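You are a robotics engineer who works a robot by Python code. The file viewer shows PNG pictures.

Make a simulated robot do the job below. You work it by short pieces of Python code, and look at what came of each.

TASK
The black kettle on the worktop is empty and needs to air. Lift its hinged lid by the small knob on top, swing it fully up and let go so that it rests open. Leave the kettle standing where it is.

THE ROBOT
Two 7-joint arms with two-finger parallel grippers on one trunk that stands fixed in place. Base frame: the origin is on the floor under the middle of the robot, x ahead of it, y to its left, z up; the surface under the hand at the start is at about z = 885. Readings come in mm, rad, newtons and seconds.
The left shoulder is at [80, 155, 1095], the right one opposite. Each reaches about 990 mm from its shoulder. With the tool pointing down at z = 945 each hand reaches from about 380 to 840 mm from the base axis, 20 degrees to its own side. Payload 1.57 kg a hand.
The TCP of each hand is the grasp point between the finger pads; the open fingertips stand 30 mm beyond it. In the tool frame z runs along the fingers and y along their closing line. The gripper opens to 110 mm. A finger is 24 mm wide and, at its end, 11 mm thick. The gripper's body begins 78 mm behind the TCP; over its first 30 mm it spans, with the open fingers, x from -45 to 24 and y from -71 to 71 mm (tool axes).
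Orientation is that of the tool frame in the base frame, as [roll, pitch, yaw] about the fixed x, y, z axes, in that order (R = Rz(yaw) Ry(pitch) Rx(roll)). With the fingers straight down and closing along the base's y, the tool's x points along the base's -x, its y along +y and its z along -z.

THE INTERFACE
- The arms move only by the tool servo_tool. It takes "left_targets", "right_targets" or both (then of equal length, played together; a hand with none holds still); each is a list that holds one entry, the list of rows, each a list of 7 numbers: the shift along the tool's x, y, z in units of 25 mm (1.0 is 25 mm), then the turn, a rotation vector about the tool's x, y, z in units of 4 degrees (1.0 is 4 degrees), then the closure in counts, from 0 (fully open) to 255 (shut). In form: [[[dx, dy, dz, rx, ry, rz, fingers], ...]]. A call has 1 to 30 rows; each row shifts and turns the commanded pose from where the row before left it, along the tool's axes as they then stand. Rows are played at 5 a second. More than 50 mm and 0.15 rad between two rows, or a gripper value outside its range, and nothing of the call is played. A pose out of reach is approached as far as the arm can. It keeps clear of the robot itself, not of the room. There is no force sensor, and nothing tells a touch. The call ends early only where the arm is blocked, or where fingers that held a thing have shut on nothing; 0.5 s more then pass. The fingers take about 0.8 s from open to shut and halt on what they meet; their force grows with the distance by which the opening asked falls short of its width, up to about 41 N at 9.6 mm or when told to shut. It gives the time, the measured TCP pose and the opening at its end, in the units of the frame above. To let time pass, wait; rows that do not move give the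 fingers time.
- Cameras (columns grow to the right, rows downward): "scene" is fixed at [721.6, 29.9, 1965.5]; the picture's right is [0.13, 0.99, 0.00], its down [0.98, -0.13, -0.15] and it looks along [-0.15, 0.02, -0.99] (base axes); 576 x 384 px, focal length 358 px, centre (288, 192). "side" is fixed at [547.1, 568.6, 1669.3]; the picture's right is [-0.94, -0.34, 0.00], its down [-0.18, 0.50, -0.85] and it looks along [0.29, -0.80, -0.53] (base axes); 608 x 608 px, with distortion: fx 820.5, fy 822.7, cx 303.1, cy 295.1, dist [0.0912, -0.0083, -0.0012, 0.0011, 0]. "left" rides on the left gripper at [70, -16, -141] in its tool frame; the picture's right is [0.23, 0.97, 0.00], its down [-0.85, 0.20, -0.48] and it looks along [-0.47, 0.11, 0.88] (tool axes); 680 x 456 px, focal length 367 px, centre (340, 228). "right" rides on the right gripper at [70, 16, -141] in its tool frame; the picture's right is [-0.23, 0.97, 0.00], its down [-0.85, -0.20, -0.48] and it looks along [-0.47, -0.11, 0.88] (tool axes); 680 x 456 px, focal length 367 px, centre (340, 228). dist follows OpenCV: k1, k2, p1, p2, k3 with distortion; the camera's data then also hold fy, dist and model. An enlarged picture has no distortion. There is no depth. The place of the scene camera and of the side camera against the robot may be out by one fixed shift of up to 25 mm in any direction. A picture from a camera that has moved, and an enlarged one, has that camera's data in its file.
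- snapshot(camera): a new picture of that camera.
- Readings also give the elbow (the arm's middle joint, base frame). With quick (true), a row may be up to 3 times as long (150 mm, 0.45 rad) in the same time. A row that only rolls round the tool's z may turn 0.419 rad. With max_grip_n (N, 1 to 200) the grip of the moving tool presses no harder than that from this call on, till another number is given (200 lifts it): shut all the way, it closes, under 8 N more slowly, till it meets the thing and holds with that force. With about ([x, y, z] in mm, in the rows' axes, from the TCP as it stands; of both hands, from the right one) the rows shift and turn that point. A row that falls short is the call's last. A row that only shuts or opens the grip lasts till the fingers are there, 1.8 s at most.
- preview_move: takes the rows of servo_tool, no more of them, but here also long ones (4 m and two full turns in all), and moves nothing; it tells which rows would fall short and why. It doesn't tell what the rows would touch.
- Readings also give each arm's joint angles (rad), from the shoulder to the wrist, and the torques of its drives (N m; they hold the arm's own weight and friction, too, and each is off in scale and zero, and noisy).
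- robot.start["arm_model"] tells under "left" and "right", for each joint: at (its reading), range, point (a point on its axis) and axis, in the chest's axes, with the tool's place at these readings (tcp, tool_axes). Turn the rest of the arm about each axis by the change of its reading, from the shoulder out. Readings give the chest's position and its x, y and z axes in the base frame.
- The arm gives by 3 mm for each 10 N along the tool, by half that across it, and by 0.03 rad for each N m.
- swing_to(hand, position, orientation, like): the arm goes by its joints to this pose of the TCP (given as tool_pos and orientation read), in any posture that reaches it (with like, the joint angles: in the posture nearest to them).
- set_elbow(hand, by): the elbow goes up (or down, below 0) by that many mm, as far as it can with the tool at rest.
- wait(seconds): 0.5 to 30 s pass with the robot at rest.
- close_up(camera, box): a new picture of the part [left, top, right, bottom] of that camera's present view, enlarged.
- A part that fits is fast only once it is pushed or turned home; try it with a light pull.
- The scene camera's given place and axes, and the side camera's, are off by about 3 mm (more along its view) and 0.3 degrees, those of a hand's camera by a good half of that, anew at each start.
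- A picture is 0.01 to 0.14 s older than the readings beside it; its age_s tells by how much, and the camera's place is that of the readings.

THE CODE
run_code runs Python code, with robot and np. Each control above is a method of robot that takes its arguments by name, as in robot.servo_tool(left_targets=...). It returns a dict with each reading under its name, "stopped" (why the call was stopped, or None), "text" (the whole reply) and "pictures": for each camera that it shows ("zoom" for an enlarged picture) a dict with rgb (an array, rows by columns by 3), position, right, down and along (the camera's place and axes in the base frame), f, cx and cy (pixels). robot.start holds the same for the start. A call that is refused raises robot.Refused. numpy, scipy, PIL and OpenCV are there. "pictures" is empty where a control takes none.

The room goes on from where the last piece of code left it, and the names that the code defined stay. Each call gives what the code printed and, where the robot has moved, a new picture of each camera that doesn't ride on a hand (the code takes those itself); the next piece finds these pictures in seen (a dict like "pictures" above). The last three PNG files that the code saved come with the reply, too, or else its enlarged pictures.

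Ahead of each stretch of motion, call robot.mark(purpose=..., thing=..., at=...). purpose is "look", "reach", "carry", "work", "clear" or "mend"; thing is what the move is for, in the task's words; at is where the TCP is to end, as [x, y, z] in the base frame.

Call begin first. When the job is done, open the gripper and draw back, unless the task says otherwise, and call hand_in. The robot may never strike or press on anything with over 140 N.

Request:
begin()

```text
The code runs in /workdir/runs/start0.
time: 0.0
left_tool_pos: [481.4, 177.2, 1369.4]
left_orientation: [-3.14, -0.002, 3.141]
left_gripper_width: 110.1
left_joint angles: [-0.152, 0.099, 0.0, 1.203, -0.166, 1.859, 0.106]
left_joint torques: [-2.26, -11.38, 1.66, -5.12, -0.19, -0.17, 0.2]
left_elbow: [158.2, 203.4, 1478.4]
right_tool_pos: [487.3, -160.0, 1335.8]
right_orientation: [3.141, -0.001, 3.141]
right_gripper_width: 110.0
right_joint angles: [-0.178, 0.087, 0.0, 1.325, -0.161, 1.754, 0.15]
right_joint torques: [-2.48, -9.27, 2.57, -8.46, 0.07, -0.04, -0.06]
right_elbow: [151.1, -204.9, 1479.2]
chest position: [83.3, 0.3, 1094.6]
chest axes: [[1.0, -0.0002, -0.0025], [0.0002, 1.0, 0.0], [0.0025, 0.0, 1.0]]
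at 0 s; pictures: scene, side
```

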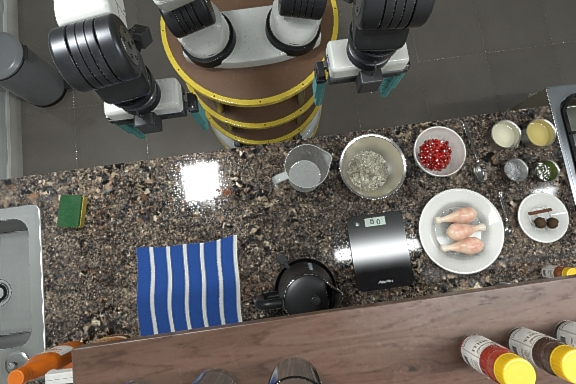

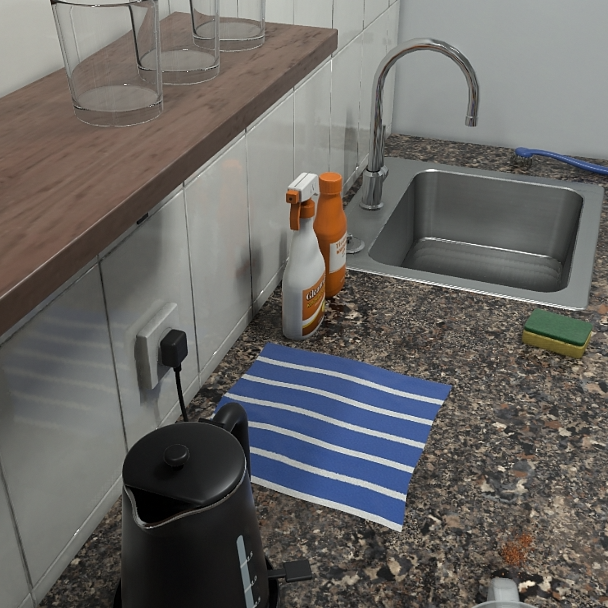

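```python
print(robot.start.keys())
for k,v in robot.start['pictures'].items():
    print(k,{a:b for a,b in v.items() if a!='rgb'})
print(robot.start['arm_model'])
from PIL import Image
z1=robot.close_up(camera='scene',box=[245,240,360,330])
z2=robot.close_up(camera='side',box=[100,385,290,575])
for n,z in (('z1',z1),('z2',z2)):
    p=z['pictures']['zoom'];print(p['rgb'].shape,{a:b for a,b in p.items() if a!='rgb'})
    Image.fromarray(p['rgb']).save(n+'.png')
```

```text
dict_keys(['stopped', 'text', 'time', 'left_tool_pos', 'left_orientation', 'left_gripper_width', 'left_joint angles', 'left_joint torques', 'left_elbow', 'right_tool_pos', 'right_orientation', 'right_gripper_width', 'right_joint angles', 'right_joint torques', 'right_elbow', 'chest position', 'chest axes', 'pictures', 'arm_model'])
scene {'position': array([ 721.6,   29.9, 1965.5]), 'right': array([0.1335, 0.991 , 0.    ]), 'down': array([ 0.9802, -0.132 , -0.1477]), 'along': array([-0.1464,  0.0197, -0.989 ]), 'f': 357.5, 'cx': 288.0, 'cy': 192.0, 'age_s': 0.094}
right {'position': array([ 418.3, -143. , 1477.6]), 'right': array([ 2.267e-01,  9.740e-01, -5.000e-04]), 'down': array([ 0.8555, -0.199 ,  0.478 ]), 'along': array([ 0.4655, -0.1088, -0.8783]), 'f': 367.4, 'cx': 340.0, 'cy': 228.0, 'age_s': 0.124}
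left {'position': array([ 411.9,  160.3, 1510.1]), 'right': array([-2.279e-01,  9.736e-01, -1.000e-04]), 'down': array([0.8548, 0.2001, 0.4787]), 'along': array([ 0.4662,  0.1091, -0.878 ]), 'f': 367.4, 'cx': 340.0, 'cy': 228.0, 'age_s': 0.095}
side {'position': array([ 547.1,  568.6, 1669.3]), 'right': array([-0.9395, -0.3426,  0.    ]), 'down': array([-0.1824,  0.5002, -0.8465]), 'along': array([ 0.29  , -0.7952, -0.5324]), 'f': 820.5, 'cx': 303.1, 'cy': 295.1, 'fy': 822.7, 'dist': array([ 0.0912, -0.0083, -0.0012,  0.0011,  0.    ]), 'model': 'radial', 'age_s': 0.116}
{'left': {'at': [-0.15132, 0.09948, 0.00087, 1.20201, -0.16528, 1.85912, 0.10629], 'range': [[-2.25147, 2.25147], [-1.46608, 2.05949], [-2.56563, 2.56563], [0.03491, 2.56563], [-2.86234, 2.86234], [-2.00713, 2.00713], [-3.00197, 3.00197]], 'point': [[-2.4, 131.1, -147.8], [-2.8, 155.0, 0.3], [8.5, 171.9, 116.2], [72.6, 205.0, 383.9], [168.4, 201.1, 452.4], [393.6, 177.0, 520.5], [393.8, 177.0, 450.6]], 'axis': [[-0.0025, 0.1593, 0.9872], [0.1511, 0.976, -0.1571], [-0.0957, -0.1437, -0.985], [0.1519, 0.9758, -0.1571], [-0.9521, 0.1018, -0.2883], [0.1062, 0.9943, 0.0004], [-0.0041, 0.0, 1.0]], 'slides': [False, False, False, False, False, False, False], 'tcp': [394.5, 177.0, 277.6], 'tool_axes': [[-1.0, 0.0002, -0.0041], [0.0002, 1.0, 0.0], [0.0041, 0.0, -1.0]]}, 'right': {'at': [-0.1775, 0.08727, -0.0007, 1.32523, -0.1604, 1.75353, 0.14957], 'range': [[-2.25147, 2.25147], [-1.46608, 2.05949], [-2.56563, 2.56563], [0.03491, 2.56563], [-2.86234, 2.86234], [-2.00713, 2.00713], [-3.00197, 3.00197]], 'point': [[-2.4, -131.1, -147.8], [-2.8, -155.0, 0.3], [7.0, -171.9, 116.3], [67.7, -204.1, 384.9], [169.8, -194.9, 443.0], [399.6, -160.3, 486.9], [399.8, -160.3, 416.9]], 'axis': [[0.0025, 0.1593, -0.9872], [-0.177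, 0.9717, 0.1564], [0.0833, -0.1435, 0.9861], [-0.1764, 0.9718, 0.1563], [0.9716, 0.1465, 0.1857], [-0.1489, 0.9888, -0.0006], [0.0042, 0.0, -1.0]], 'slides': [False, False, False, False, False, False, False], 'tcp': [400.6, -160.3, 243.9], 'tool_axes': [[-1.0, 0.0001, -0.0042], [0.0001, 1.0, 0.0], [0.0042, 0.0, -1.0]]}}
(384, 576, 3) {'position': array([ 721.6,   29.9, 1965.5]), 'right': array([0.1335, 0.991 , 0.    ]), 'down': array([ 0.9802, -0.132 , -0.1477]), 'along': array([-0.1464,  0.0197, -0.989 ]), 'f': 1525.5, 'cx': 226.1, 'cy': -204.8, 'age_s': 0.094}
(608, 608, 3) {'position': array([ 547.1,  568.6, 1669.3]), 'right': array([-0.9395, -0.3426,  0.    ]), 'down': array([-0.1824,  0.5002, -0.8465]), 'along': array([ 0.29  , -0.7952, -0.5324]), 'f': 2640.0, 'cx': 650.0, 'cy': -284.7, 'age_s': 0.116}
at 0 s; pictures: z1.png, z2.png
```

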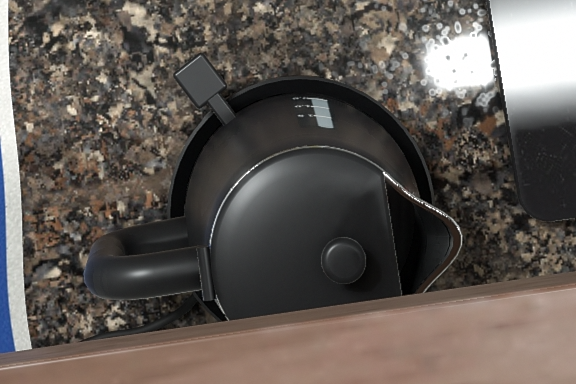

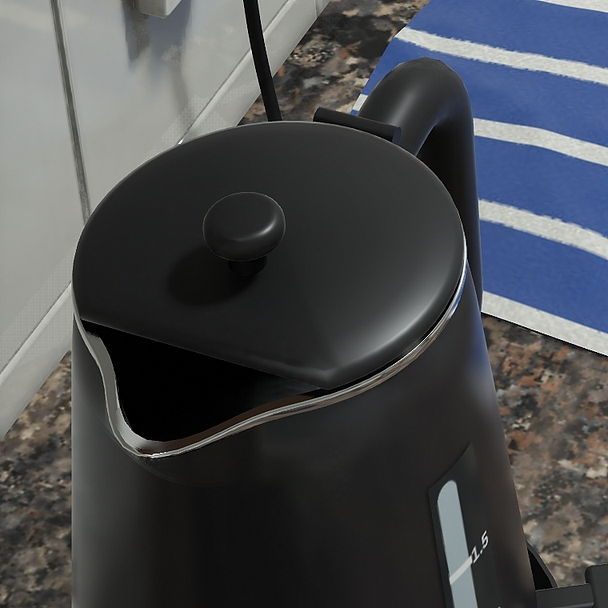

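```python
L0=robot.snapshot(camera='left')['pictures']['left'];R0=robot.snapshot(camera='right')['pictures']['right']
Image.fromarray(L0['rgb']).save('L0.png');Image.fromarray(R0['rgb']).save('R0.png')
```

```text
at 0 s; pictures: L0.png, R0.png
```

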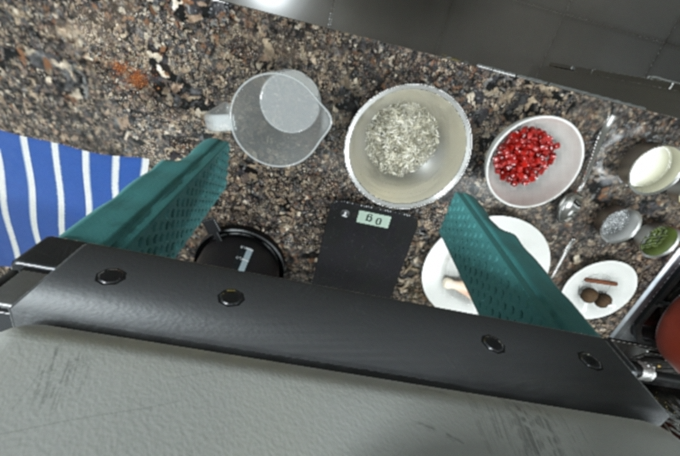

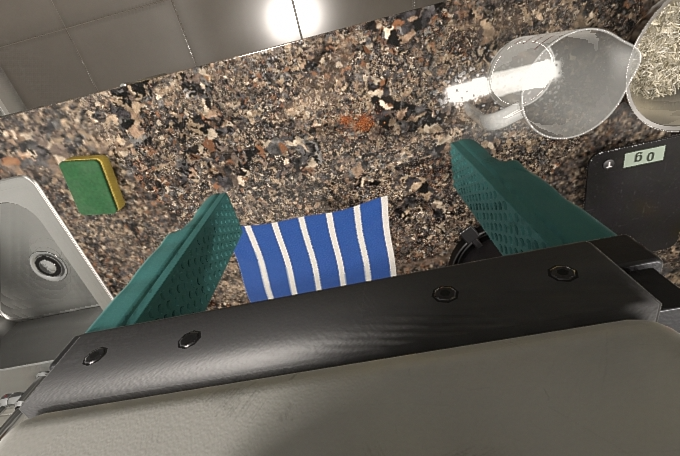

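```python
import cv2
from scipy.spatial.transform import Rotation as Rot
S0=robot.start['pictures']['scene'];D0=robot.start['pictures']['side']
Z1=z1['pictures']['zoom'];Z2=z2['pictures']['zoom']
def ray(p,uv):
    fx=p['f'];fy=p.get('fy',fx)
    if 'dist' in p:
        K=np.array([[fx,0,p['cx']],[0,fy,p['cy']],[0,0,1]])
        x,y=cv2.undistortPoints(np.array([[uv]],float),K,np.array(p['dist']))[0,0]
    else:
        x=(uv[0]-p['cx'])/fx;y=(uv[1]-p['cy'])/fy
    d=np.array(p['along'])+x*np.array(p['right'])+y*np.array(p['down'])
    return np.array(p['position'],float),d/np.linalg.norm(d)
def proj(p,X):
    X=np.atleast_2d(X)-p['position']
    c=np.stack([X@p['right'],X@p['down'],X@p['along']],1)
    fx=p['f'];fy=p.get('fy',fx)
    K=np.array([[fx,0,p['cx']],[0,fy,p['cy']],[0,0,1]])
    return cv2.projectPoints(c,np.zeros(3),np.zeros(3),K,np.array(p.get('dist',np.zeros(5)),float))[0][:,0]
def tri(*obs):
    A=np.zeros((3,3));b=np.zeros(3);rs=[ray(*o) for o in obs]
    for o,d in rs:
        M=np.eye(3)-np.outer(d,d);A+=M;b+=M@o
    X=np.linalg.solve(A,b)
    return X.round(1),[round(float(np.linalg.norm(np.cross(X-o,d))),1) for o,d in rs]
def atz(p,uv,z):
    o,d=ray(p,uv);return (o+d*(z-o[2])/d[2]).round(1)
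np.set_printoptions(suppress=True,precision=3,linewidth=150)
print('knob top',tri((Z1,(343,260)),(Z2,(244,217))))
print('hinge near',tri((Z1,(202,247)),(Z2,(398,134))))
print('hinge far',tri((Z1,(208,300)),(Z2,(317,116))))
print('spout',tri((Z1,(461,237)),(Z2,(140,451))))
print('lid corner',tri((Z1,(383,172)),(Z2,(329,388))))
print('switch',tri((S0,(283,259)),(D0,(298,570))))
print('towel',tri((S0,(237,235.5)),(D0,(402,530))),atz(R0,(387,196),887),atz(L0,(149,159),887),tri((R0,(387,196)),(L0,(149,159))))
print('towel2',tri((S0,(137,248)),(D0,(451,385))))
print('shelf corner',tri((S0,(72,349)),(D0,(337,29))))
Image.fromarray(S0['rgb']).resize((1728,1152),Image.LANCZOS).save('S0.png')
```

```text
knob top (array([ 851.8,   74.3, 1140.2]), [0.5, 0.5])
hinge near (array([ 838.4,    1.1, 1115.5]), [0.1, 0.1])
hinge far (array([ 866.6,    0.7, 1114.3]), [0.4, 0.4])
spout (array([ 852.3,  140.8, 1111.9]), [0.0, 0.0])
lid corner (array([ 812.6,  103.9, 1114. ]), [0.1, 0.1])
switch (array([756.8,  10.9, 946.5]), [0.3, 0.3])
towel (array([ 672.2, -114.9,  908.8]), [1.0, 1.0]) [ 687.9 -121.7  887. ] [ 685.  -119.5  887. ] (array([ 688.2, -121.6,  883.1]), [1.4, 1.4])
towel2 (array([ 670.4, -407.9,  909.1]), [0.3, 0.3])
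shelf corner (array([ 822.6, -289.4, 1437.8]), [0.9, 0.9])
at 0 s; pictures: S0.png
```

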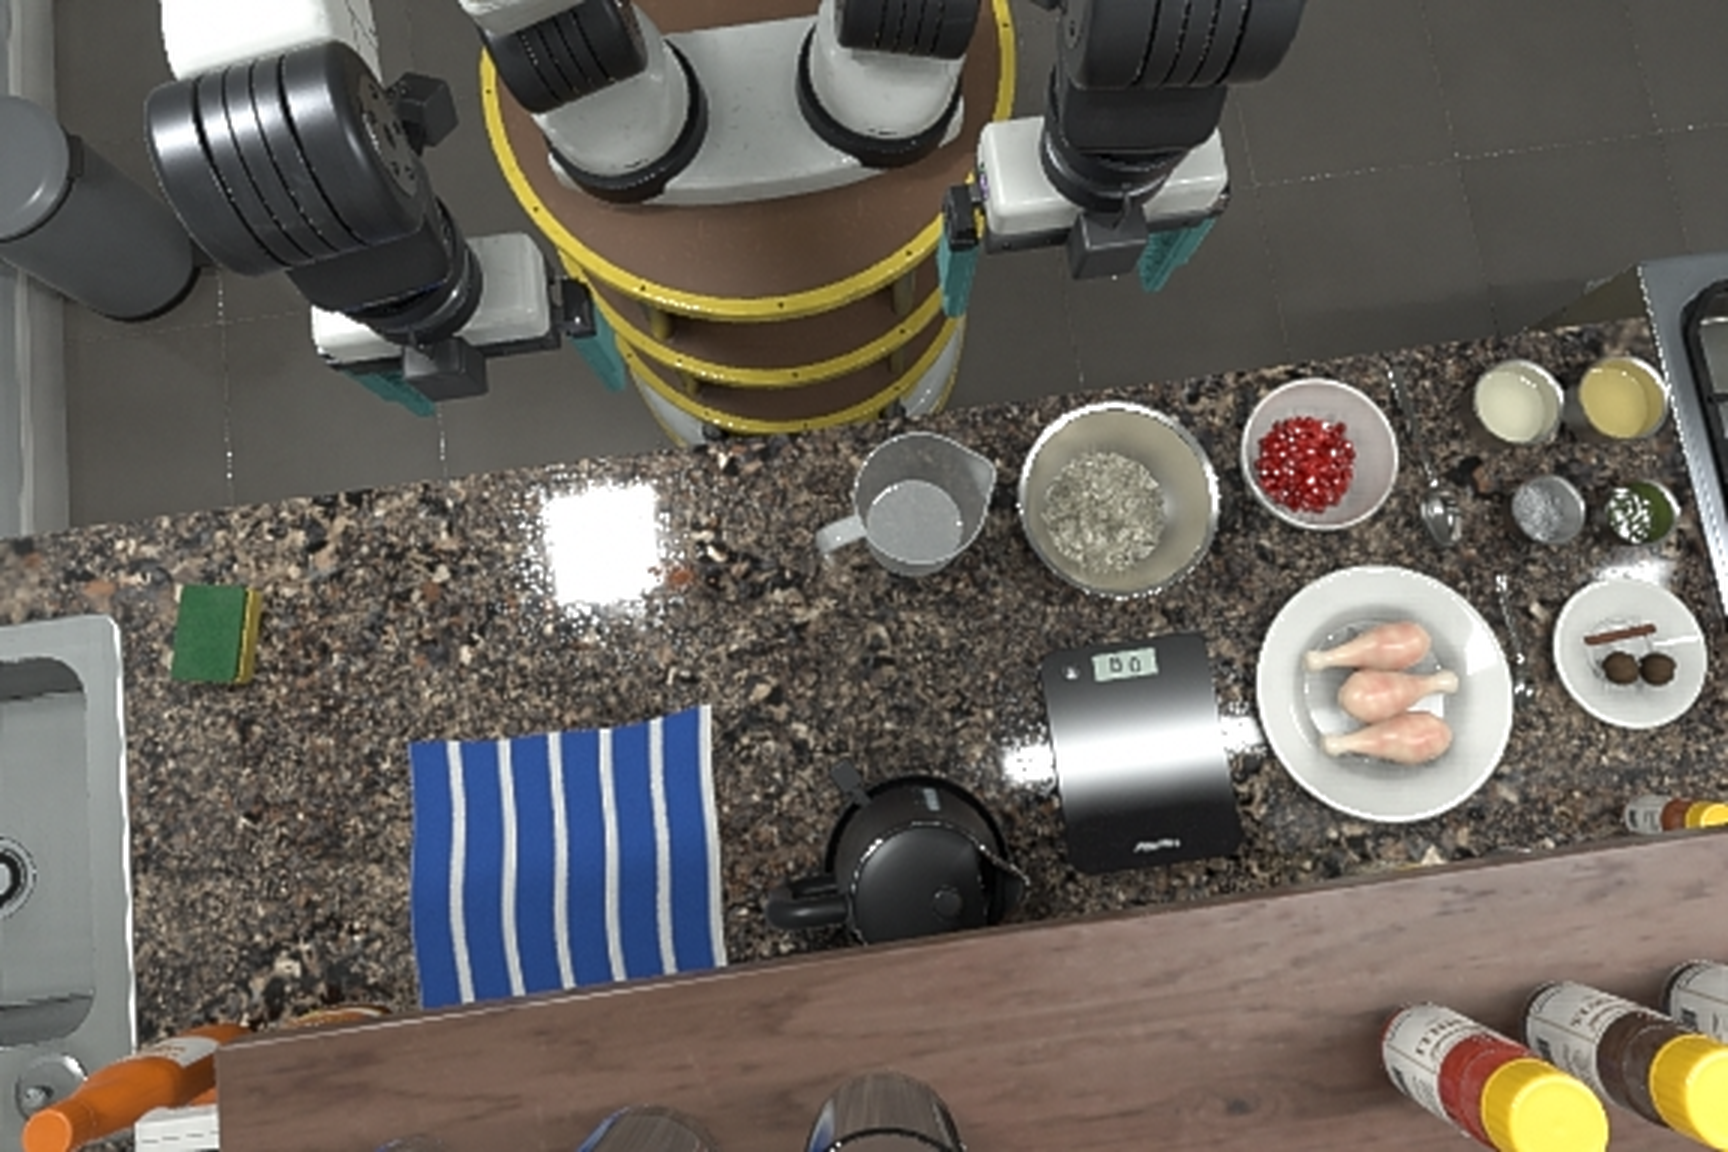

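```python
def cu(cam,box): return robot.close_up(camera=cam,box=box)['pictures']['zoom']
xs=np.arange(440,860,1.0);ys=np.arange(-650,500,1.0)
XX,YY=np.meshgrid(xs,ys,indexing='ij')
def shifted(p,s):
    q=dict(p);q['position']=np.array(p['position'])+s;return q
def ortho(p,z=885):
    P=np.stack([XX.ravel(),YY.ravel(),np.full(XX.size,z)],1)
    uv=proj(p,P).reshape(*XX.shape,2).astype(np.float32)-0.5
    return cv2.remap(p['rgb'],uv[...,0],uv[...,1],cv2.INTER_CUBIC)
sh=np.array([14,-6,-21.])
SA=cu('scene',[40,130,340,330])
O={'S':ortho(shifted(SA,sh)),'D':ortho(shifted(D0,sh)),'L':ortho(L0),'R':ortho(R0)}
Image.fromarray(np.vstack(list(O.values()))).save('ortho.png')
def g(im):
    a=cv2.cvtColor(im,cv2.COLOR_RGB2GRAY).astype(np.float32)
    return cv2.GaussianBlur(a,(0,0),1.5)-cv2.GaussianBlur(a,(0,0),8)
G={k:g(v) for k,v in O.items()}
M=[]
for i in range(40,XX.shape[0]-40,35):
  for j in range(40,XX.shape[1]-40,35):
    t=G['S'][i-22:i+23,j-22:j+23]
    if t.std()<3: continue
    m={}
    for k in 'DLR':
        r=cv2.matchTemplate(G[k][i-36:i+37,j-36:j+37],t,cv2.TM_CCOEFF_NORMED)
        a,b=np.unravel_index(r.argmax(),r.shape)
        if r.max()>0.75 and 0<a<28 and 0<b<28:
            da=0.5*(r[a-1,b]-r[a+1,b])/(r[a-1,b]-2*r[a,b]+r[a+1,b]);db=0.5*(r[a,b-1]-r[a,b+1])/(r[a,b-1]-2*r[a,b]+r[a,b+1])
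            m[k]=(round(float(a+da-14),1),round(float(b+db-14),1))
    if m and not (xs[i]>660 and -470<ys[j]<-95): M.append((xs[i],ys[j],m))
print(len(M))
for m in M[::3]:print(m)
```

```text
138
(np.float64(480.0), np.float64(-610.0), {'R': (-4.8, -10.0)})
(np.float64(480.0), np.float64(-505.0), {'R': (-3.9, -7.7)})
(np.float64(480.0), np.float64(-400.0), {'R': (-3.4, -5.3)})
(np.float64(480.0), np.float64(-120.0), {'L': (-2.9, 0.3), 'R': (-1.5, 0.6)})
(np.float64(480.0), np.float64(-15.0), {'L': (-3.1, 2.3), 'R': (-1.1, 2.8)})
(np.float64(480.0), np.float64(125.0), {'L': (-3.1, 5.0)})
(np.float64(515.0), np.float64(-470.0), {'D': (0.1, 4.1), 'R': (-3.1, -7.1)})
(np.float64(515.0), np.float64(-365.0), {'D': (0.4, 4.0), 'R': (-2.6, -4.9)})
(np.float64(515.0), np.float64(-85.0), {'D': (1.6, 3.4), 'L': (-2.6, 0.9), 'R': (-0.8, 1.0)})
(np.float64(515.0), np.float64(90.0), {'L': (-2.9, 5.6)})
(np.float64(550.0), np.float64(-540.0), {'D': (-0.5, 3.4), 'R': (-2.6, -9.1)})
(np.float64(550.0), np.float64(-435.0), {'D': (0.1, 3.8), 'R': (-2.1, -6.7)})
(np.float64(550.0), np.float64(-330.0), {'D': (0.7, 3.8), 'R': (-1.4, -4.2)})
(np.float64(550.0), np.float64(-50.0), {'L': (-1.9, 2.0), 'R': (0.1, 1.8)})
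(np.float64(550.0), np.float64(195.0), {'R': (1.8, 6.8)})
(np.float64(585.0), np.float64(-470.0), {'D': (-0.3, 3.3), 'R': (-1.5, -7.8)})
(np.float64(585.0), np.float64(-365.0), {'D': (0.3, 3.2), 'R': (-0.9, -5.3)})
(np.float64(585.0), np.float64(-85.0), {'L': (-1.3, 1.3), 'R': (0.6, 0.9)})
(np.float64(585.0), np.float64(20.0), {'R': (1.0, 2.9)})
(np.float64(620.0), np.float64(-540.0), {'D': (-0.6, 2.8), 'R': (-1.2, -9.7)})
(np.float64(620.0), np.float64(-435.0), {'D': (-0.2, 3.0)})
(np.float64(620.0), np.float64(-330.0), {'D': (0.3, 2.9), 'R': (-0.1, -4.8)})
(np.float64(620.0), np.float64(-120.0), {'D': (1.1, 2.7), 'L': (-0.6, 0.9), 'R': (1.2, -0.0)})
(np.float64(620.0), np.float64(-15.0), {'R': (1.7, 2.2)})
(np.float64(655.0), np.float64(-575.0), {'D': (-0.9, 2.4), 'R': (-0.6, -10.8)})
(np.float64(655.0), np.float64(-470.0), {'D': (-0.3, 2.5)})
(np.float64(655.0), np.float64(-365.0), {'D': (0.0, 2.7), 'R': (0.5, -5.7)})
(np.float64(655.0), np.float64(-260.0), {'D': (0.4, 2.6), 'L': (0.3, -1.8), 'R': (1.4, -3.6)})
(np.float64(655.0), np.float64(-155.0), {'D': (0.8, 2.6), 'L': (0.1, 0.2), 'R': (1.7, -1.1)})
(np.float64(655.0), np.float64(-50.0), {'D': (1.3, 2.2), 'R': (2.4, 1.2)})
(np.float64(655.0), np.float64(90.0), {'R': (3.0, 4.3)})
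(np.float64(690.0), np.float64(-610.0), {'D': (-1.0, 1.8), 'R': (0.1, -12.1)})
(np.float64(690.0), np.float64(-505.0), {'D': (-0.7, 2.1)})
(np.float64(690.0), np.float64(-50.0), {'D': (1.2, 2.0), 'R': (3.0, 1.1)})
(np.float64(690.0), np.float64(55.0), {'L': (0.5, 4.3)})
(np.float64(690.0), np.float64(160.0), {'L': (0.7, 6.2), 'R': (4.2, 5.7)})
(np.float64(725.0), np.float64(-540.0), {'D': (-0.7, 1.7)})
(np.float64(725.0), np.float64(-85.0), {'D': (1.0, 1.9), 'R': (3.7, 0.1)})
(np.float64(725.0), np.float64(20.0), {'L': (1.3, 3.8)})
(np.float64(725.0), np.float64(125.0), {'L': (1.2, 5.8)})
(np.float64(760.0), np.float64(-540.0), {'D': (-0.8, 1.3)})
(np.float64(760.0), np.float64(-85.0), {'D': (1.0, 1.6), 'R': (4.6, -0.1)})
(np.float64(760.0), np.float64(20.0), {'L': (1.5, 3.8)})
(np.float64(760.0), np.float64(125.0), {'L': (2.0, 6.3)})
(np.float64(795.0), np.float64(-540.0), {'D': (-0.8, 0.8)})
(np.float64(795.0), np.float64(-85.0), {'D': (0.9, 1.3), 'R': (5.3, -0.1)})
at 0 s; pictures: ortho.png
```

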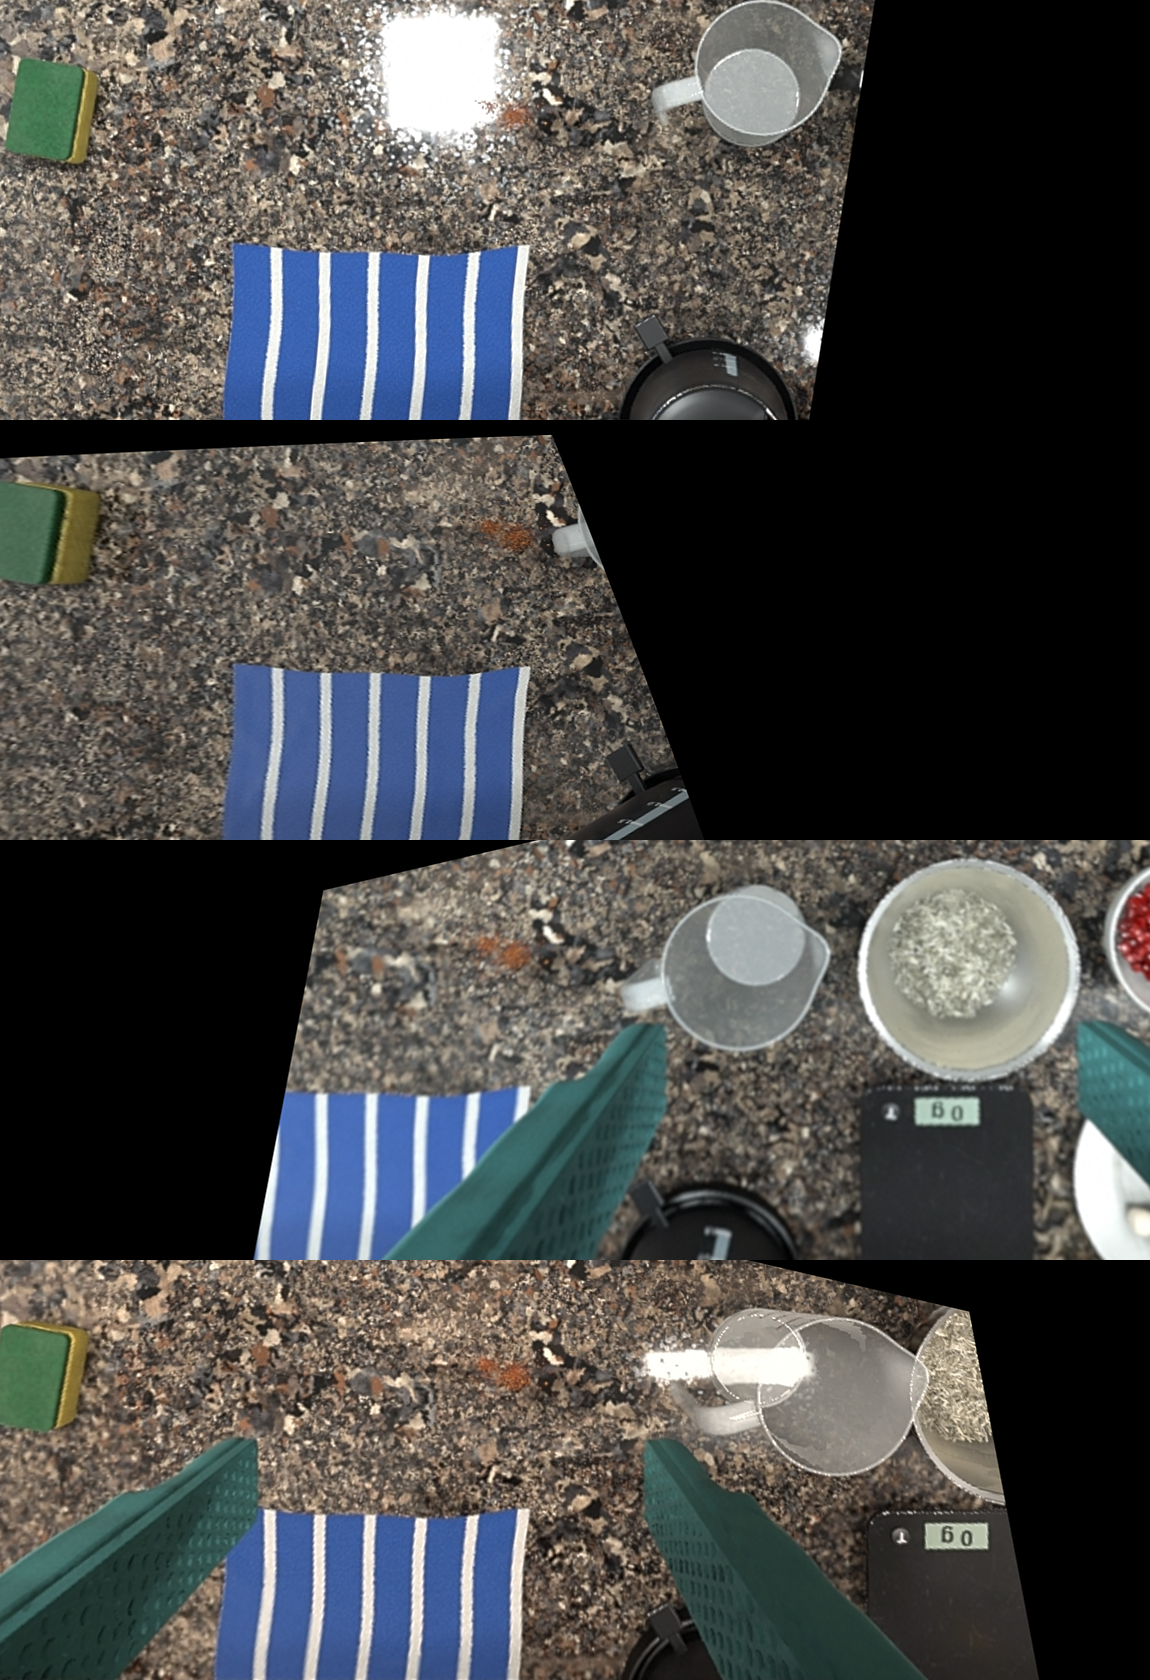

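```python
from scipy.optimize import least_squares
cams0={'S':SA,'D':D0,'L':L0,'R':R0};used={'S':shifted(SA,sh),'D':shifted(D0,sh),'L':L0,'R':R0}
OBS=[]
for x,y,m in M:
    o={'S':proj(used['S'],[x,y,885.])[0]}
    for k,(a,b) in m.items(): o[k]=proj(used[k],[x+a,y+b,885.])[0]
    OBS.append({k:ray(cams0[k],v)[1] for k,v in o.items()})
def corr(p,c):
    q=dict(p);R=Rot.from_rotvec(np.radians(c[3:6])).as_matrix()
    q['position']=np.array(p['position'])+c[:3]
    for a in('right','down','along'):q[a]=R@np.array(p[a])
    return q
def res(v):
    C={k:v[6*i:6*i+6] for i,k in enumerate('SDLR')};z=v[24]
    Rm={k:Rot.from_rotvec(np.radians(C[k][3:])).as_matrix() for k in C}
    r=[]
    for o in OBS:
        P={}
        for k,d in o.items():
            d=Rm[k]@d;c=cams0[k]['position']+C[k][:3];P[k]=(c+d*(z-c[2])/d[2])[:2]
        for k in P:
            if k!='S': r+=list((P[k]-P['S'])/0.3)
    for k in 'SD': r+=list(C[k][:3]/15)+list(C[k][3:]/0.3)
    for k in 'LR': r+=list(C[k][:3]/1.7)+list(C[k][3:]/0.17)
    r.append((z-885)/3)
    return np.array(r)
v0=np.zeros(25);v0[24]=885
s=least_squares(res,v0,loss='soft_l1');print(s.x[:24].reshape(4,6),s.x[24],np.std(s.fun))
print(np.sqrt(np.diag(np.linalg.inv(s.jac.T@s.jac)))[:24].reshape(4,6))
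CS,CD=s.x[:6],s.x[6:12]
a,b=corr(Z1,CS),corr(Z2,CD)
print('knob top',tri((a,(343,260)),(b,(244,217))))
print('hinge near',tri((a,(202,247)),(b,(398,134))))
print('hinge far',tri((a,(208,300)),(b,(317,116))))
print('spout',tri((a,(461,237)),(b,(140,451))))
print('lid corner',tri((a,(383,172)),(b,(329,388))))
a,b=corr(S0,CS),corr(D0,CD)
print('switch',tri((a,(283,259)),(b,(298,570))),tri((L0,(212,226)),(R0,(467,236))))
print('shelf corner',tri((a,(72,349)),(b,(337,29))))
print('jug spout',tri((a,(332,157)),(L0,(331,122)),(R0,(639,53))))
K1=cu('side',[150,432,202,484]);K2=cu('side',[185,400,245,450]);K3=cu('scene',[272,275,332,315])
for n,p in(('K1',K1),('K2',K2),('K3',K3)):Image.fromarray((255*(p['rgb']/255.)**0.6).astype(np.uint8)).save(n+'.png')
```

```text
[[ 8.68  -0.357 -2.163 -0.202 -0.312 -0.068]
 [11.127  2.147 -2.67   0.057  0.187  0.162]
 [-0.133  0.165 -0.618 -0.174 -0.138 -0.196]
 [-0.079 -0.188 -0.138 -0.028  0.071  0.205]] 889.1382087779082 2.094000343652995
[[2.733 1.796 3.294 0.066 0.077 0.157]
 [2.316 3.748 1.849 0.032 0.031 0.157]
 [1.353 1.515 1.291 0.052 0.087 0.156]
 [1.35  1.543 1.258 0.04  0.05  0.157]]
knob top (array([ 866.5,   71.4, 1129.1]), [0.5, 0.5])
hinge near (array([ 853.1,   -2.8, 1104.1]), [0.1, 0.1])
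hinge far (array([ 881.7,   -3.2, 1102.6]), [0.4, 0.4])
spout (array([ 867.2,  138.5, 1100. ]), [0.2, 0.2])
lid corner (array([ 826.9,  101.1, 1102.5]), [0.1, 0.1])
switch (array([770.9,   6.4, 932.1]), [1.0, 1.0]) (array([782.5,   2.6, 911.3]), [2.3, 2.3])
shelf corner (array([ 836.5, -295. , 1431.1]), [0.7, 0.7])
jug spout (array([ 518.3,  174.2, 1026.7]), [0.8, 1.1, 1.2])
at 0 s; pictures: K1.png, K2.png, K3.png
```

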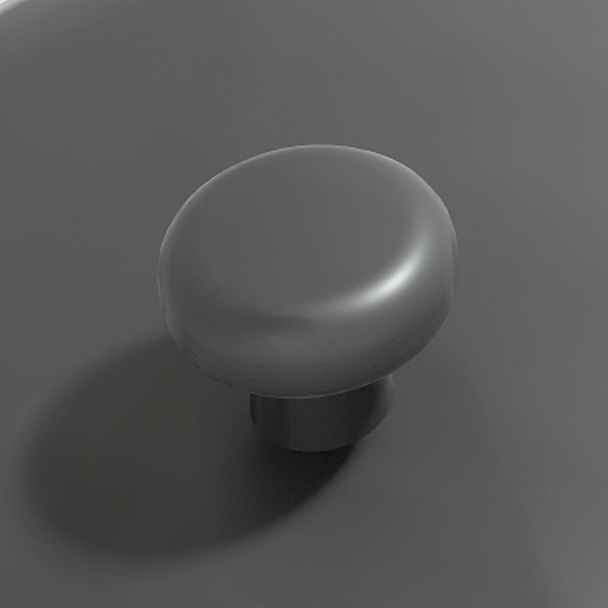

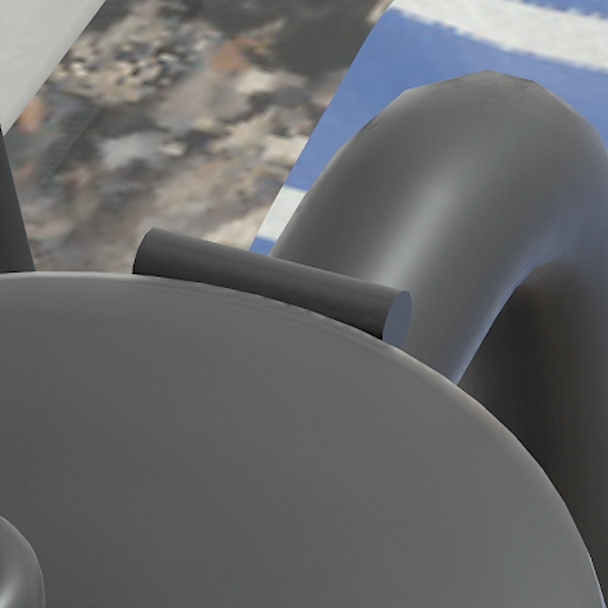

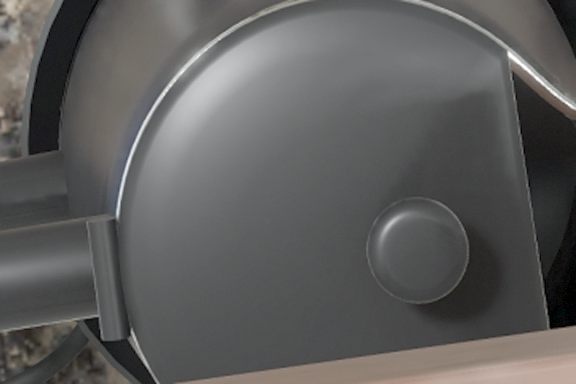

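```python
print(np.percentile(np.abs(s.fun),[50,90,99]))
from scipy.spatial.transform import Slerp
def pose(r,h='right'): return np.array(r[h+'_tool_pos'],float),Rot.from_euler('xyz',r[h+'_orientation'])
def rows_of(p0,R0_,path):
    rows=[]
    for p,R,c in path:
        d=R0_.inv().apply(p-p0)/25;w=np.degrees((R0_.inv()*R).as_rotvec())/4
        rows.append([float(x) for x in (*d,*w,c)]);p0,R0_=p,R
    return rows
tilt=np.radians(15)
tz=np.array([np.cos(tilt),0,-np.sin(tilt)]);ty=np.array([0,1.,0]);RG=Rot.from_matrix(np.stack([np.cross(ty,tz),ty,tz],1))
knob=np.array([866.5,71,1126.]);hinge=np.array([867,-3,1103.])
pre=knob-tz*105
p0,r0=pose(robot.start)
n=14;sl=Slerp([0,1],Rot.concatenate([r0,RG]))
w=np.array([.4,.8]+[1]*(n-4)+[.8,.4]);ts=np.minimum(np.cumsum(w)/w.sum(),1)
path1=[(p0+(pre-p0)*t,sl(t),round(115*t)) for t in ts]
rows1=rows_of(p0,r0,path1)
print(np.array(rows1))
gp=knob-tz*12
def arc(a): 
    Q=Rot.from_rotvec([np.radians(a),0,0]);return hinge+Q.apply(gp-hinge),Q*RG
path=path1+[(gp,RG,115)]+[(*arc(a),200) for a in range(10,121,10)]
pv=robot.preview_move(right_targets=[rows_of(p0,r0,path)]);print(pv)
```

```text
[0.231 0.748 2.647]
[[ -0.358   0.298   0.235   0.     -0.605  -0.      4.   ]
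 [ -0.696   0.596   0.501   0.     -1.211  -0.001  11.   ]
 [ -0.815   0.745   0.697   0.     -1.513  -0.001  20.   ]
 [ -0.737   0.745   0.779   0.     -1.513  -0.001  30.   ]
 [ -0.65    0.745   0.853   0.     -1.513  -0.001  39.   ]
 [ -0.557   0.745   0.916   0.     -1.513  -0.001  48.   ]
 [ -0.457   0.745   0.97    0.     -1.513  -0.001  58.   ]
 [ -0.352   0.745   1.013   0.     -1.513  -0.001  67.   ]
 [ -0.244   0.745   1.044   0.     -1.513  -0.001  76.   ]
 [ -0.132   0.745   1.064   0.     -1.513  -0.001  85.   ]
 [ -0.019   0.745   1.072   0.     -1.513  -0.001  95.   ]
 [  0.094   0.745   1.068   0.     -1.513  -0.001 104.   ]
 [  0.165   0.596   0.842   0.     -1.211  -0.001 111.   ]
 [  0.118   0.298   0.413   0.     -0.605  -0.    115.   ]]
{'stopped': None, 'text': 'right hand would fall short: row 25, 26, 27 (row 25: joint 5 at its end (1 is at the shoulder); short by 13.0 mm and 0.175 rad; another posture of the arm reaches the last pose)', 'right hand would fall short': 'row 25, 26, 27 (row 25: joint 5 at its end (1 is at the shoulder); short by 13.0 mm and 0.175 rad; another posture of the arm reaches the last pose)', 'pictures': {}}
at 0 s; pictures: scene, side
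```

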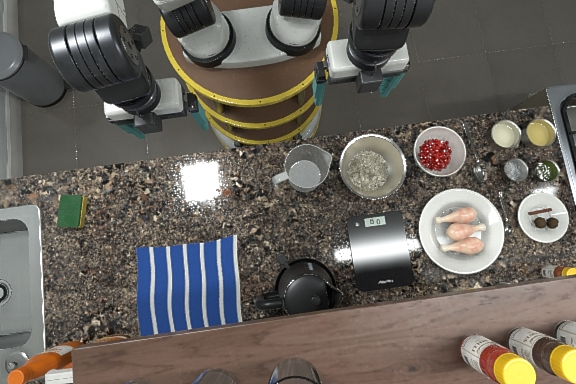

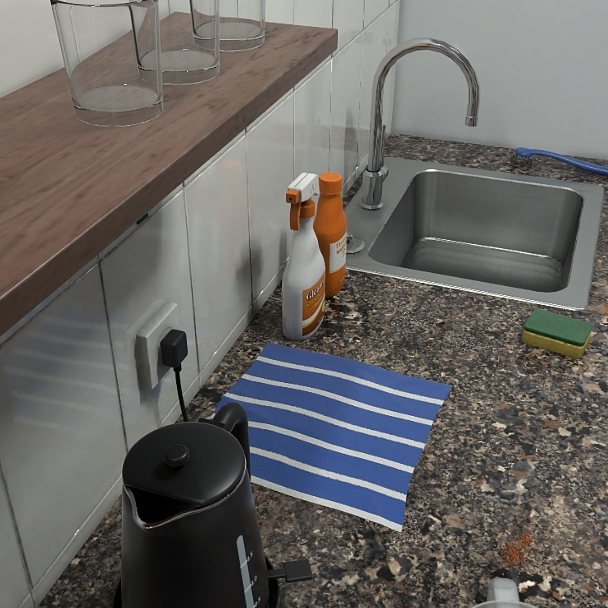

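```python
AM=robot.start['arm_model'];CP=np.array(robot.start['chest position']);CA=np.array(robot.start['chest axes']).T
def fk(h,q):
    m=AM[h];R=np.eye(3);t=np.zeros(3);pts=[]
    for i in range(7):
        a=np.array(m['axis'][i]);p=np.array(m['point'][i]);pts.append(CP+CA@(R@p+t))
        Q=Rot.from_rotvec(a/np.linalg.norm(a)*(q[i]-m['at'][i])).as_matrix()
        t=t+R@(p-Q@p);R=R@Q
    return CP+CA@(R@np.array(m['tcp'])+t),Rot.from_matrix(CA@R@np.array(m['tool_axes']).T),np.array(pts)
def ik(h,p,R,q0):
    q=np.array(q0,float)
    def e(q):
        a,b,_=fk(h,q);return np.r_[(p-a)/300,(R*b.inv()).as_rotvec()]
    for _ in range(30):
        e0=e(q)
        if np.linalg.norm(e0)<1e-4:break
        J=np.stack([(e0-e(q+1e-5*np.eye(7)[i]))/1e-5 for i in range(7)],1)
        d=J.T@np.linalg.solve(J@J.T+1e-3*np.eye(6),e0);q+=d*min(1,.3/np.abs(d).max())
    return q
def grasp_R(tilt,yaw=0,flip=False):
    t=np.radians(tilt);z=np.array([np.cos(t),0,-np.sin(t)]);y=np.array([0,-1. if flip else 1.,0])
    return Rot.from_euler('z',yaw,degrees=True)*Rot.from_matrix(np.stack([np.cross(y,z),y,z],1))
def plan(h,RG):
    z=RG.apply([0,0,1]);p0,r0=pose(robot.start,h);sl=Slerp([0,1],Rot.concatenate([r0,RG]))
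    pre=knob-105*z;gp=knob-12*z
    P=[(p0+(pre-p0)*t,sl(t),round(115*t)) for t in ts]+[(gp,RG,115)]
    for a in range(10,121,10):
        Q=Rot.from_rotvec([np.radians(a),0,0]);P.append((hinge+Q.apply(gp-hinge),Q*RG,200))
    P.append((P[-1][0]-100*P[-1][1].apply([0,0,1]),P[-1][1],150))
    return P,rows_of(p0,r0,P)
for h in('right','left'):
    for tl,yw in((15,0),(8,0),(25,0),(15,20),(15,-20)):
        P,rows=plan(h,grasp_R(tl,yw))
        print(h,tl,yw,robot.preview_move(**{h+'_targets':[rows]})['text'])
    P,rows=plan(h,grasp_R(15,0));q=AM[h]['at']
    for i,(p,R,c) in enumerate(P):
        q=ik(h,p,R,q)
        if i%2==0:print(i,q,fk(h,q)[2][3].round(),fk(h,q)[2][5].round())
```

```text
right 15 0 right hand would fall short: row 25, 26, 27, 28 (row 25: joint 5 at its end (1 is at the shoulder); short by 13.0 mm and 0.175 rad; another posture of the arm reaches the last pose)
right 8 0 right hand would fall short: row 24, 25, 26, 27, 28 (row 24: joint 5, 7 at its end (1 is at the shoulder); short by 15.0 mm and 0.175 rad; another posture of the arm reaches the last pose)
right 25 0 every row is in reach
right 15 20 every row is in reach
right 15 -20 right hand would fall short: row 9, 10, 11, 12, 13, 14, 15, 16, 17, 18 (row 9: the arm would meet the other arm; short by 4.0 mm and 0.017 rad; another posture of the arm reaches the last pose)
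0 [-0.186  0.09   0.005  1.348 -0.166  1.691  0.167] [ 153. -203. 1479.] [ 486. -153. 1573.]
2 [-0.227  0.073  0.035  1.478 -0.216  1.407  0.259] [ 146. -200. 1481.] [ 481. -119. 1540.]
4 [-0.272  0.079  0.062  1.619 -0.323  1.084  0.397] [ 147. -196. 1481.] [ 477.  -82. 1494.]
6 [-0.328  0.122  0.068  1.743 -0.539  0.771  0.634] [ 161. -186. 1479.] [ 478.  -45. 1437.]
8 [-0.446  0.213 -0.009  1.832 -0.985  0.521  1.101] [ 190. -163. 1473.] [ 486.   -7. 1373.]
10 [-0.619  0.362 -0.181  1.865 -1.727  0.438  1.892] [ 226. -117. 1459.] [ 502.   30. 1301.]
12 [-0.604  0.531 -0.148  1.832 -2.228  0.614  2.409] [ 274.  -80. 1430.] [ 524.   64. 1232.]
14 [-0.521  0.773 -0.163  1.508 -2.284  0.537  2.434] [ 345.  -53. 1369.] [ 620.   71. 1192.]
16 [-0.358  0.705  0.013  1.547 -2.47   0.511  2.805] [ 346. -100. 1381.] [ 620.   36. 1212.]
18 [-0.143  0.671  0.236  1.591 -2.692  0.523  3.196] [ 350. -153. 1383.] [ 620.   -3. 1219.]
20 [ 0.09   0.686  0.474  1.635 -2.908  0.572  3.571] [ 356. -207. 1372.] [ 620.  -43. 1211.]
22 [ 0.3    0.753  0.689  1.675 -3.091  0.651  3.9  ] [ 365. -259. 1348.] [ 620.  -78. 1191.]
24 [ 0.463  0.867  0.865  1.705 -3.235  0.748  4.174] [ 376. -305. 1308.] [ 620. -103. 1160.]
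26 [ 0.573  1.017  1.004  1.722 -3.349  0.85   4.406] [ 388. -342. 1256.] [ 620. -117. 1123.]
left 15 0 every row is in reach
left 8 0 every row is in reach
left 25 0 every row is in reach
left 15 20 every row is in reach
left 15 -20 left hand would fall short: row 25, 26, 27, 28 (row 25: the arm would meet the other arm; short by 5.0 mm and 0.052 rad; another posture of the arm reaches the last pose)
0 [-0.153  0.097  0.002  1.233 -0.167  1.792  0.113] [ 156.  205. 1478.] [ 481.  174. 1605.]
2 [-0.167  0.058  0.013  1.399 -0.195  1.484  0.159] [ 141.  207. 1481.] [ 476.  159. 1568.]
4 [-0.18   0.035  0.023  1.582 -0.254  1.126  0.23 ] [ 132.  207. 1482.] [ 474.  142. 1516.]
6 [-0.194  0.048  0.026  1.748 -0.382  0.757  0.365] [ 136.  206. 1482.] [ 476.  124. 1454.]
8 [-0.246  0.11  -0.019  1.884 -0.75   0.407  0.739] [ 160.  198. 1479.] [ 484.  107. 1384.]
10 [-0.435  0.239 -0.237  1.968 -2.022  0.254  2.043] [ 201.  169. 1470.] [ 501.   90. 1307.]
12 [-0.226  0.394 -0.001  1.982 -2.626  0.554  2.608] [ 262.  169. 1444.] [ 524.   74. 1233.]
14 [-0.181  0.646  0.     1.67  -2.698  0.524  2.644] [ 343.  154. 1389.] [ 620.   71. 1192.]
16 [-0.415  0.655 -0.242  1.628 -2.474  0.504  2.245] [ 330.  103. 1396.] [ 620.   36. 1212.]
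18 [-0.615  0.709 -0.447  1.582 -2.276  0.519  1.859] [ 320.   52. 1390.] [ 620.   -4. 1219.]
20 [-0.757  0.793 -0.593  1.536 -2.14   0.563  1.516] [ 315.    6. 1375.] [ 620.  -43. 1212.]
22 [-0.852  0.892 -0.693  1.496 -2.073  0.623  1.229] [ 312.  -34. 1352.] [ 620.  -78. 1191.]
24 [-0.914  0.999 -0.771  1.467 -2.065  0.684  0.992] [ 312.  -68. 1323.] [ 620. -104. 1160.]
26 [-0.956  1.11  -0.843  1.452 -2.101  0.738  0.798] [ 313.  -97. 1289.] [ 620. -117. 1123.]
at 0 s; pictures: scene, side
```

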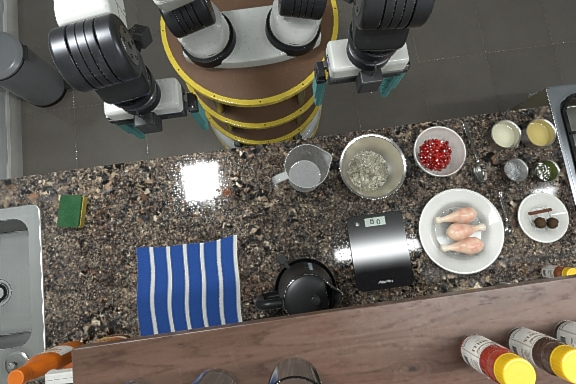

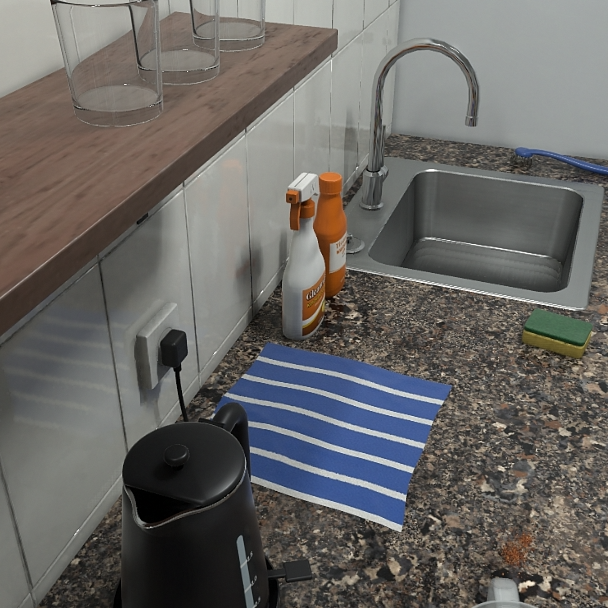

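```python
RG=grasp_R(15,0);P,rows=plan('left',RG)
robot.mark(purpose='reach',thing='knob of the kettle lid',at=[float(x) for x in P[13][0]])
r=robot.servo_tool(left_targets=[rows[:14]]);print(r['text']);print(P[13][0])
L1=robot.snapshot(camera='left')['pictures']['left']
uv=proj(L1,[knob,hinge]);print(uv)
c=uv.mean(0);LZ1=cu('left',[int(c[0]-90),int(c[1]-60),int(c[0]+90),int(c[1]+60)])
def save(n,p,g=0.7):Image.fromarray((255*(p['rgb']/255.)**g).astype(np.uint8)).save(n+'.png')
save('L1',L1);save('LZ1',LZ1);print(proj(LZ1,[knob,hinge-[14,0,0]]))
```

```text
time: 4.2
left_tool_pos: [764.8, 72.4, 1153.3]
left_orientation: [3.121, 1.31, 3.123]
left_gripper_width: 61.9
left_joint angles: [-0.188, 0.426, 0.044, 1.986, -2.676, 0.635, 2.637]
left_joint torques: [-3.01, -18.8, 2.08, -5.13, -0.65, 0.86, 0.28]
left_elbow: [272.7, 168.6, 1437.5]
right_tool_pos: [487.3, -159.9, 1335.6]
right_orientation: [3.141, -0.001, 3.141]
right_gripper_width: 110.0
right_joint angles: [-0.178, 0.086, 0.0, 1.326, -0.161, 1.754, 0.15]
right_joint torques: [-2.52, -9.11, 2.62, -8.53, 0.07, -0.01, -0.07]
right_elbow: [151.9, -201.6, 1480.1]
left joints allow a turn about the tool's z of: [5.934, -2.094]
chest position: [83.7, 0.1, 1094.5]
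chest axes: [[1.0, 0.0, -0.0029], [0.0, 1.0, 0.0002], [0.0029, -0.0002, 1.0]]
[ 765.078   71.    1153.176]
[[338.535 145.731]
 [234.336  84.961]]
[[538.464 344.096]
 [125.858 102.839]]
at 4 s; pictures: scene, side, L1.png, LZ1.png
```

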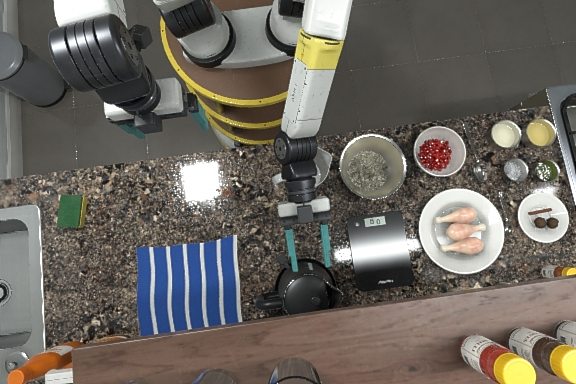

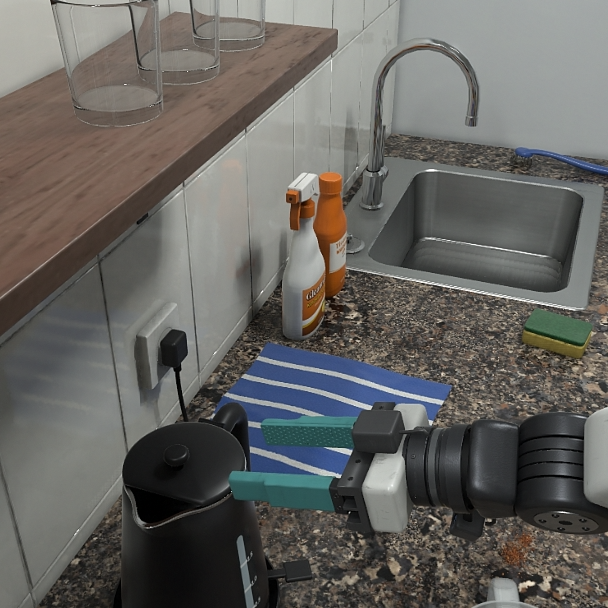

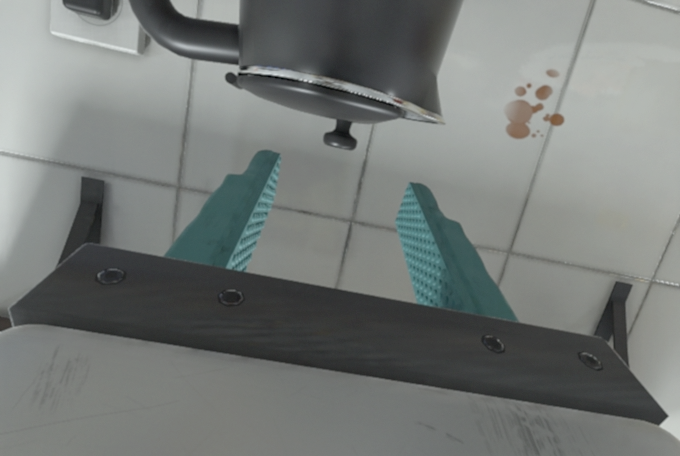

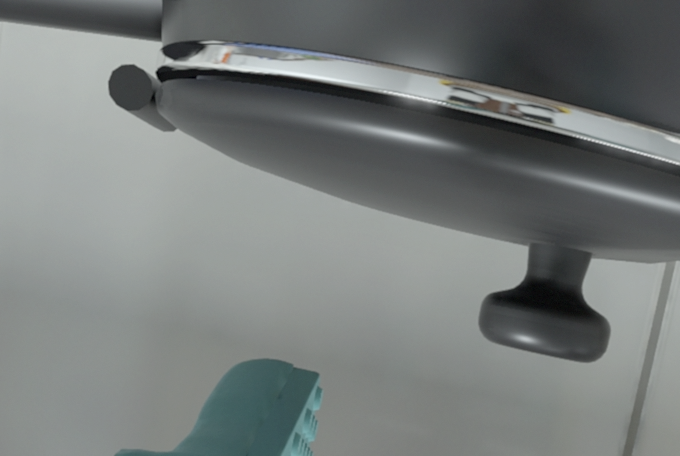

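```python
def atx(p,uv,x):
    o,d=ray(p,uv);return (o+d*(x-o[0])/d[0]).round(1)
k3=corr(K3,CS);k1=corr(K1,CD);k2=corr(K2,CD)
print('knob head',tri((LZ1,(544,326)),(k3,(418,250))),tri((LZ1,(544,326)),(k1,(308,271))),tri((k3,(418,250)),(k1,(308,271))))
print('hinge near',tri((LZ1,(130.5,87)),(k3,(101,219))),tri((LZ1,(130.5,87)),(k2,(398,320))),tri((k3,(101,219)),(k2,(398,320))))
print('hinge far',atz(k3,(115,338),1100),atz(k3,(101,219),1100))
print('lid front edge',atz(k3,(509,60),1100),atz(k3,(549,328),1100))
print('spout',tri((L1,(445,123)),(corr(Z1,CS),(461,237))))
for n,uv in dict(left=(479,313),right=(610,340),top=(539,355),foot=(561,246),lidc=(440,222)).items():print(n,atx(LZ1,uv,866.5))
F1=cu('scene',[275,235,350,315]);F2=cu('side',[150,400,310,520])
pc,Rc=pose(r,'left')
for n,F,C in(('F1',F1,CS),('F2',F2,CD)):
    im=F['rgb'].copy()
    for sx in(-12,12):
        for sy in(-31,31):
            u=proj(corr(F,C),pc+Rc.apply([sx,sy,30]))[0];cv2.circle(im,(int(u[0]),int(u[1])),2,(255,0,0),-1)
    Image.fromarray(im).save(n+'.png')
im=L1['rgb'].copy()
for sx in(-12,12):
    for sy in(-31,31):
        u=proj(L1,pc+Rc.apply([sx,sy,30]))[0];cv2.circle(im,(int(u[0]),int(u[1])),1,(255,0,0),-1)
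Image.fromarray(im[100:260,220:460]).resize((960,640),Image.BICUBIC).save('F3.png')
```

```text
knob head (array([ 867.4,   71.6, 1122.7]), [0.2, 0.2]) (array([ 868.1,   70.8, 1123.2]), [0.8, 0.8]) (array([ 867.1,   71.7, 1125.4]), [0.2, 0.2])
hinge near (array([ 853.4,   -2.6, 1100.4]), [0.1, 0.1]) (array([ 854.5,   -3.7, 1100.9]), [0.9, 0.9]) (array([ 853.1,   -2.4, 1103.5]), [0.2, 0.2])
hinge far [ 881.7   -2.9 1100. ] [ 853.5   -2.6 1100. ]
lid front edge [ 829.4  101.6 1100. ] [ 893.5  101.8 1100. ]
spout (array([ 868.1,  139.2, 1095.5]), [0.1, 0.1])
left [ 866.5   59.4 1123. ]
right [ 866.5   83.5 1122.5]
top [ 866.5   71.5 1127.8]
foot [ 866.5   71.3 1108.5]
lidc [ 866.5   49.6 1109.2]
at 4 s; pictures: F1.png, F2.png, F3.png
```

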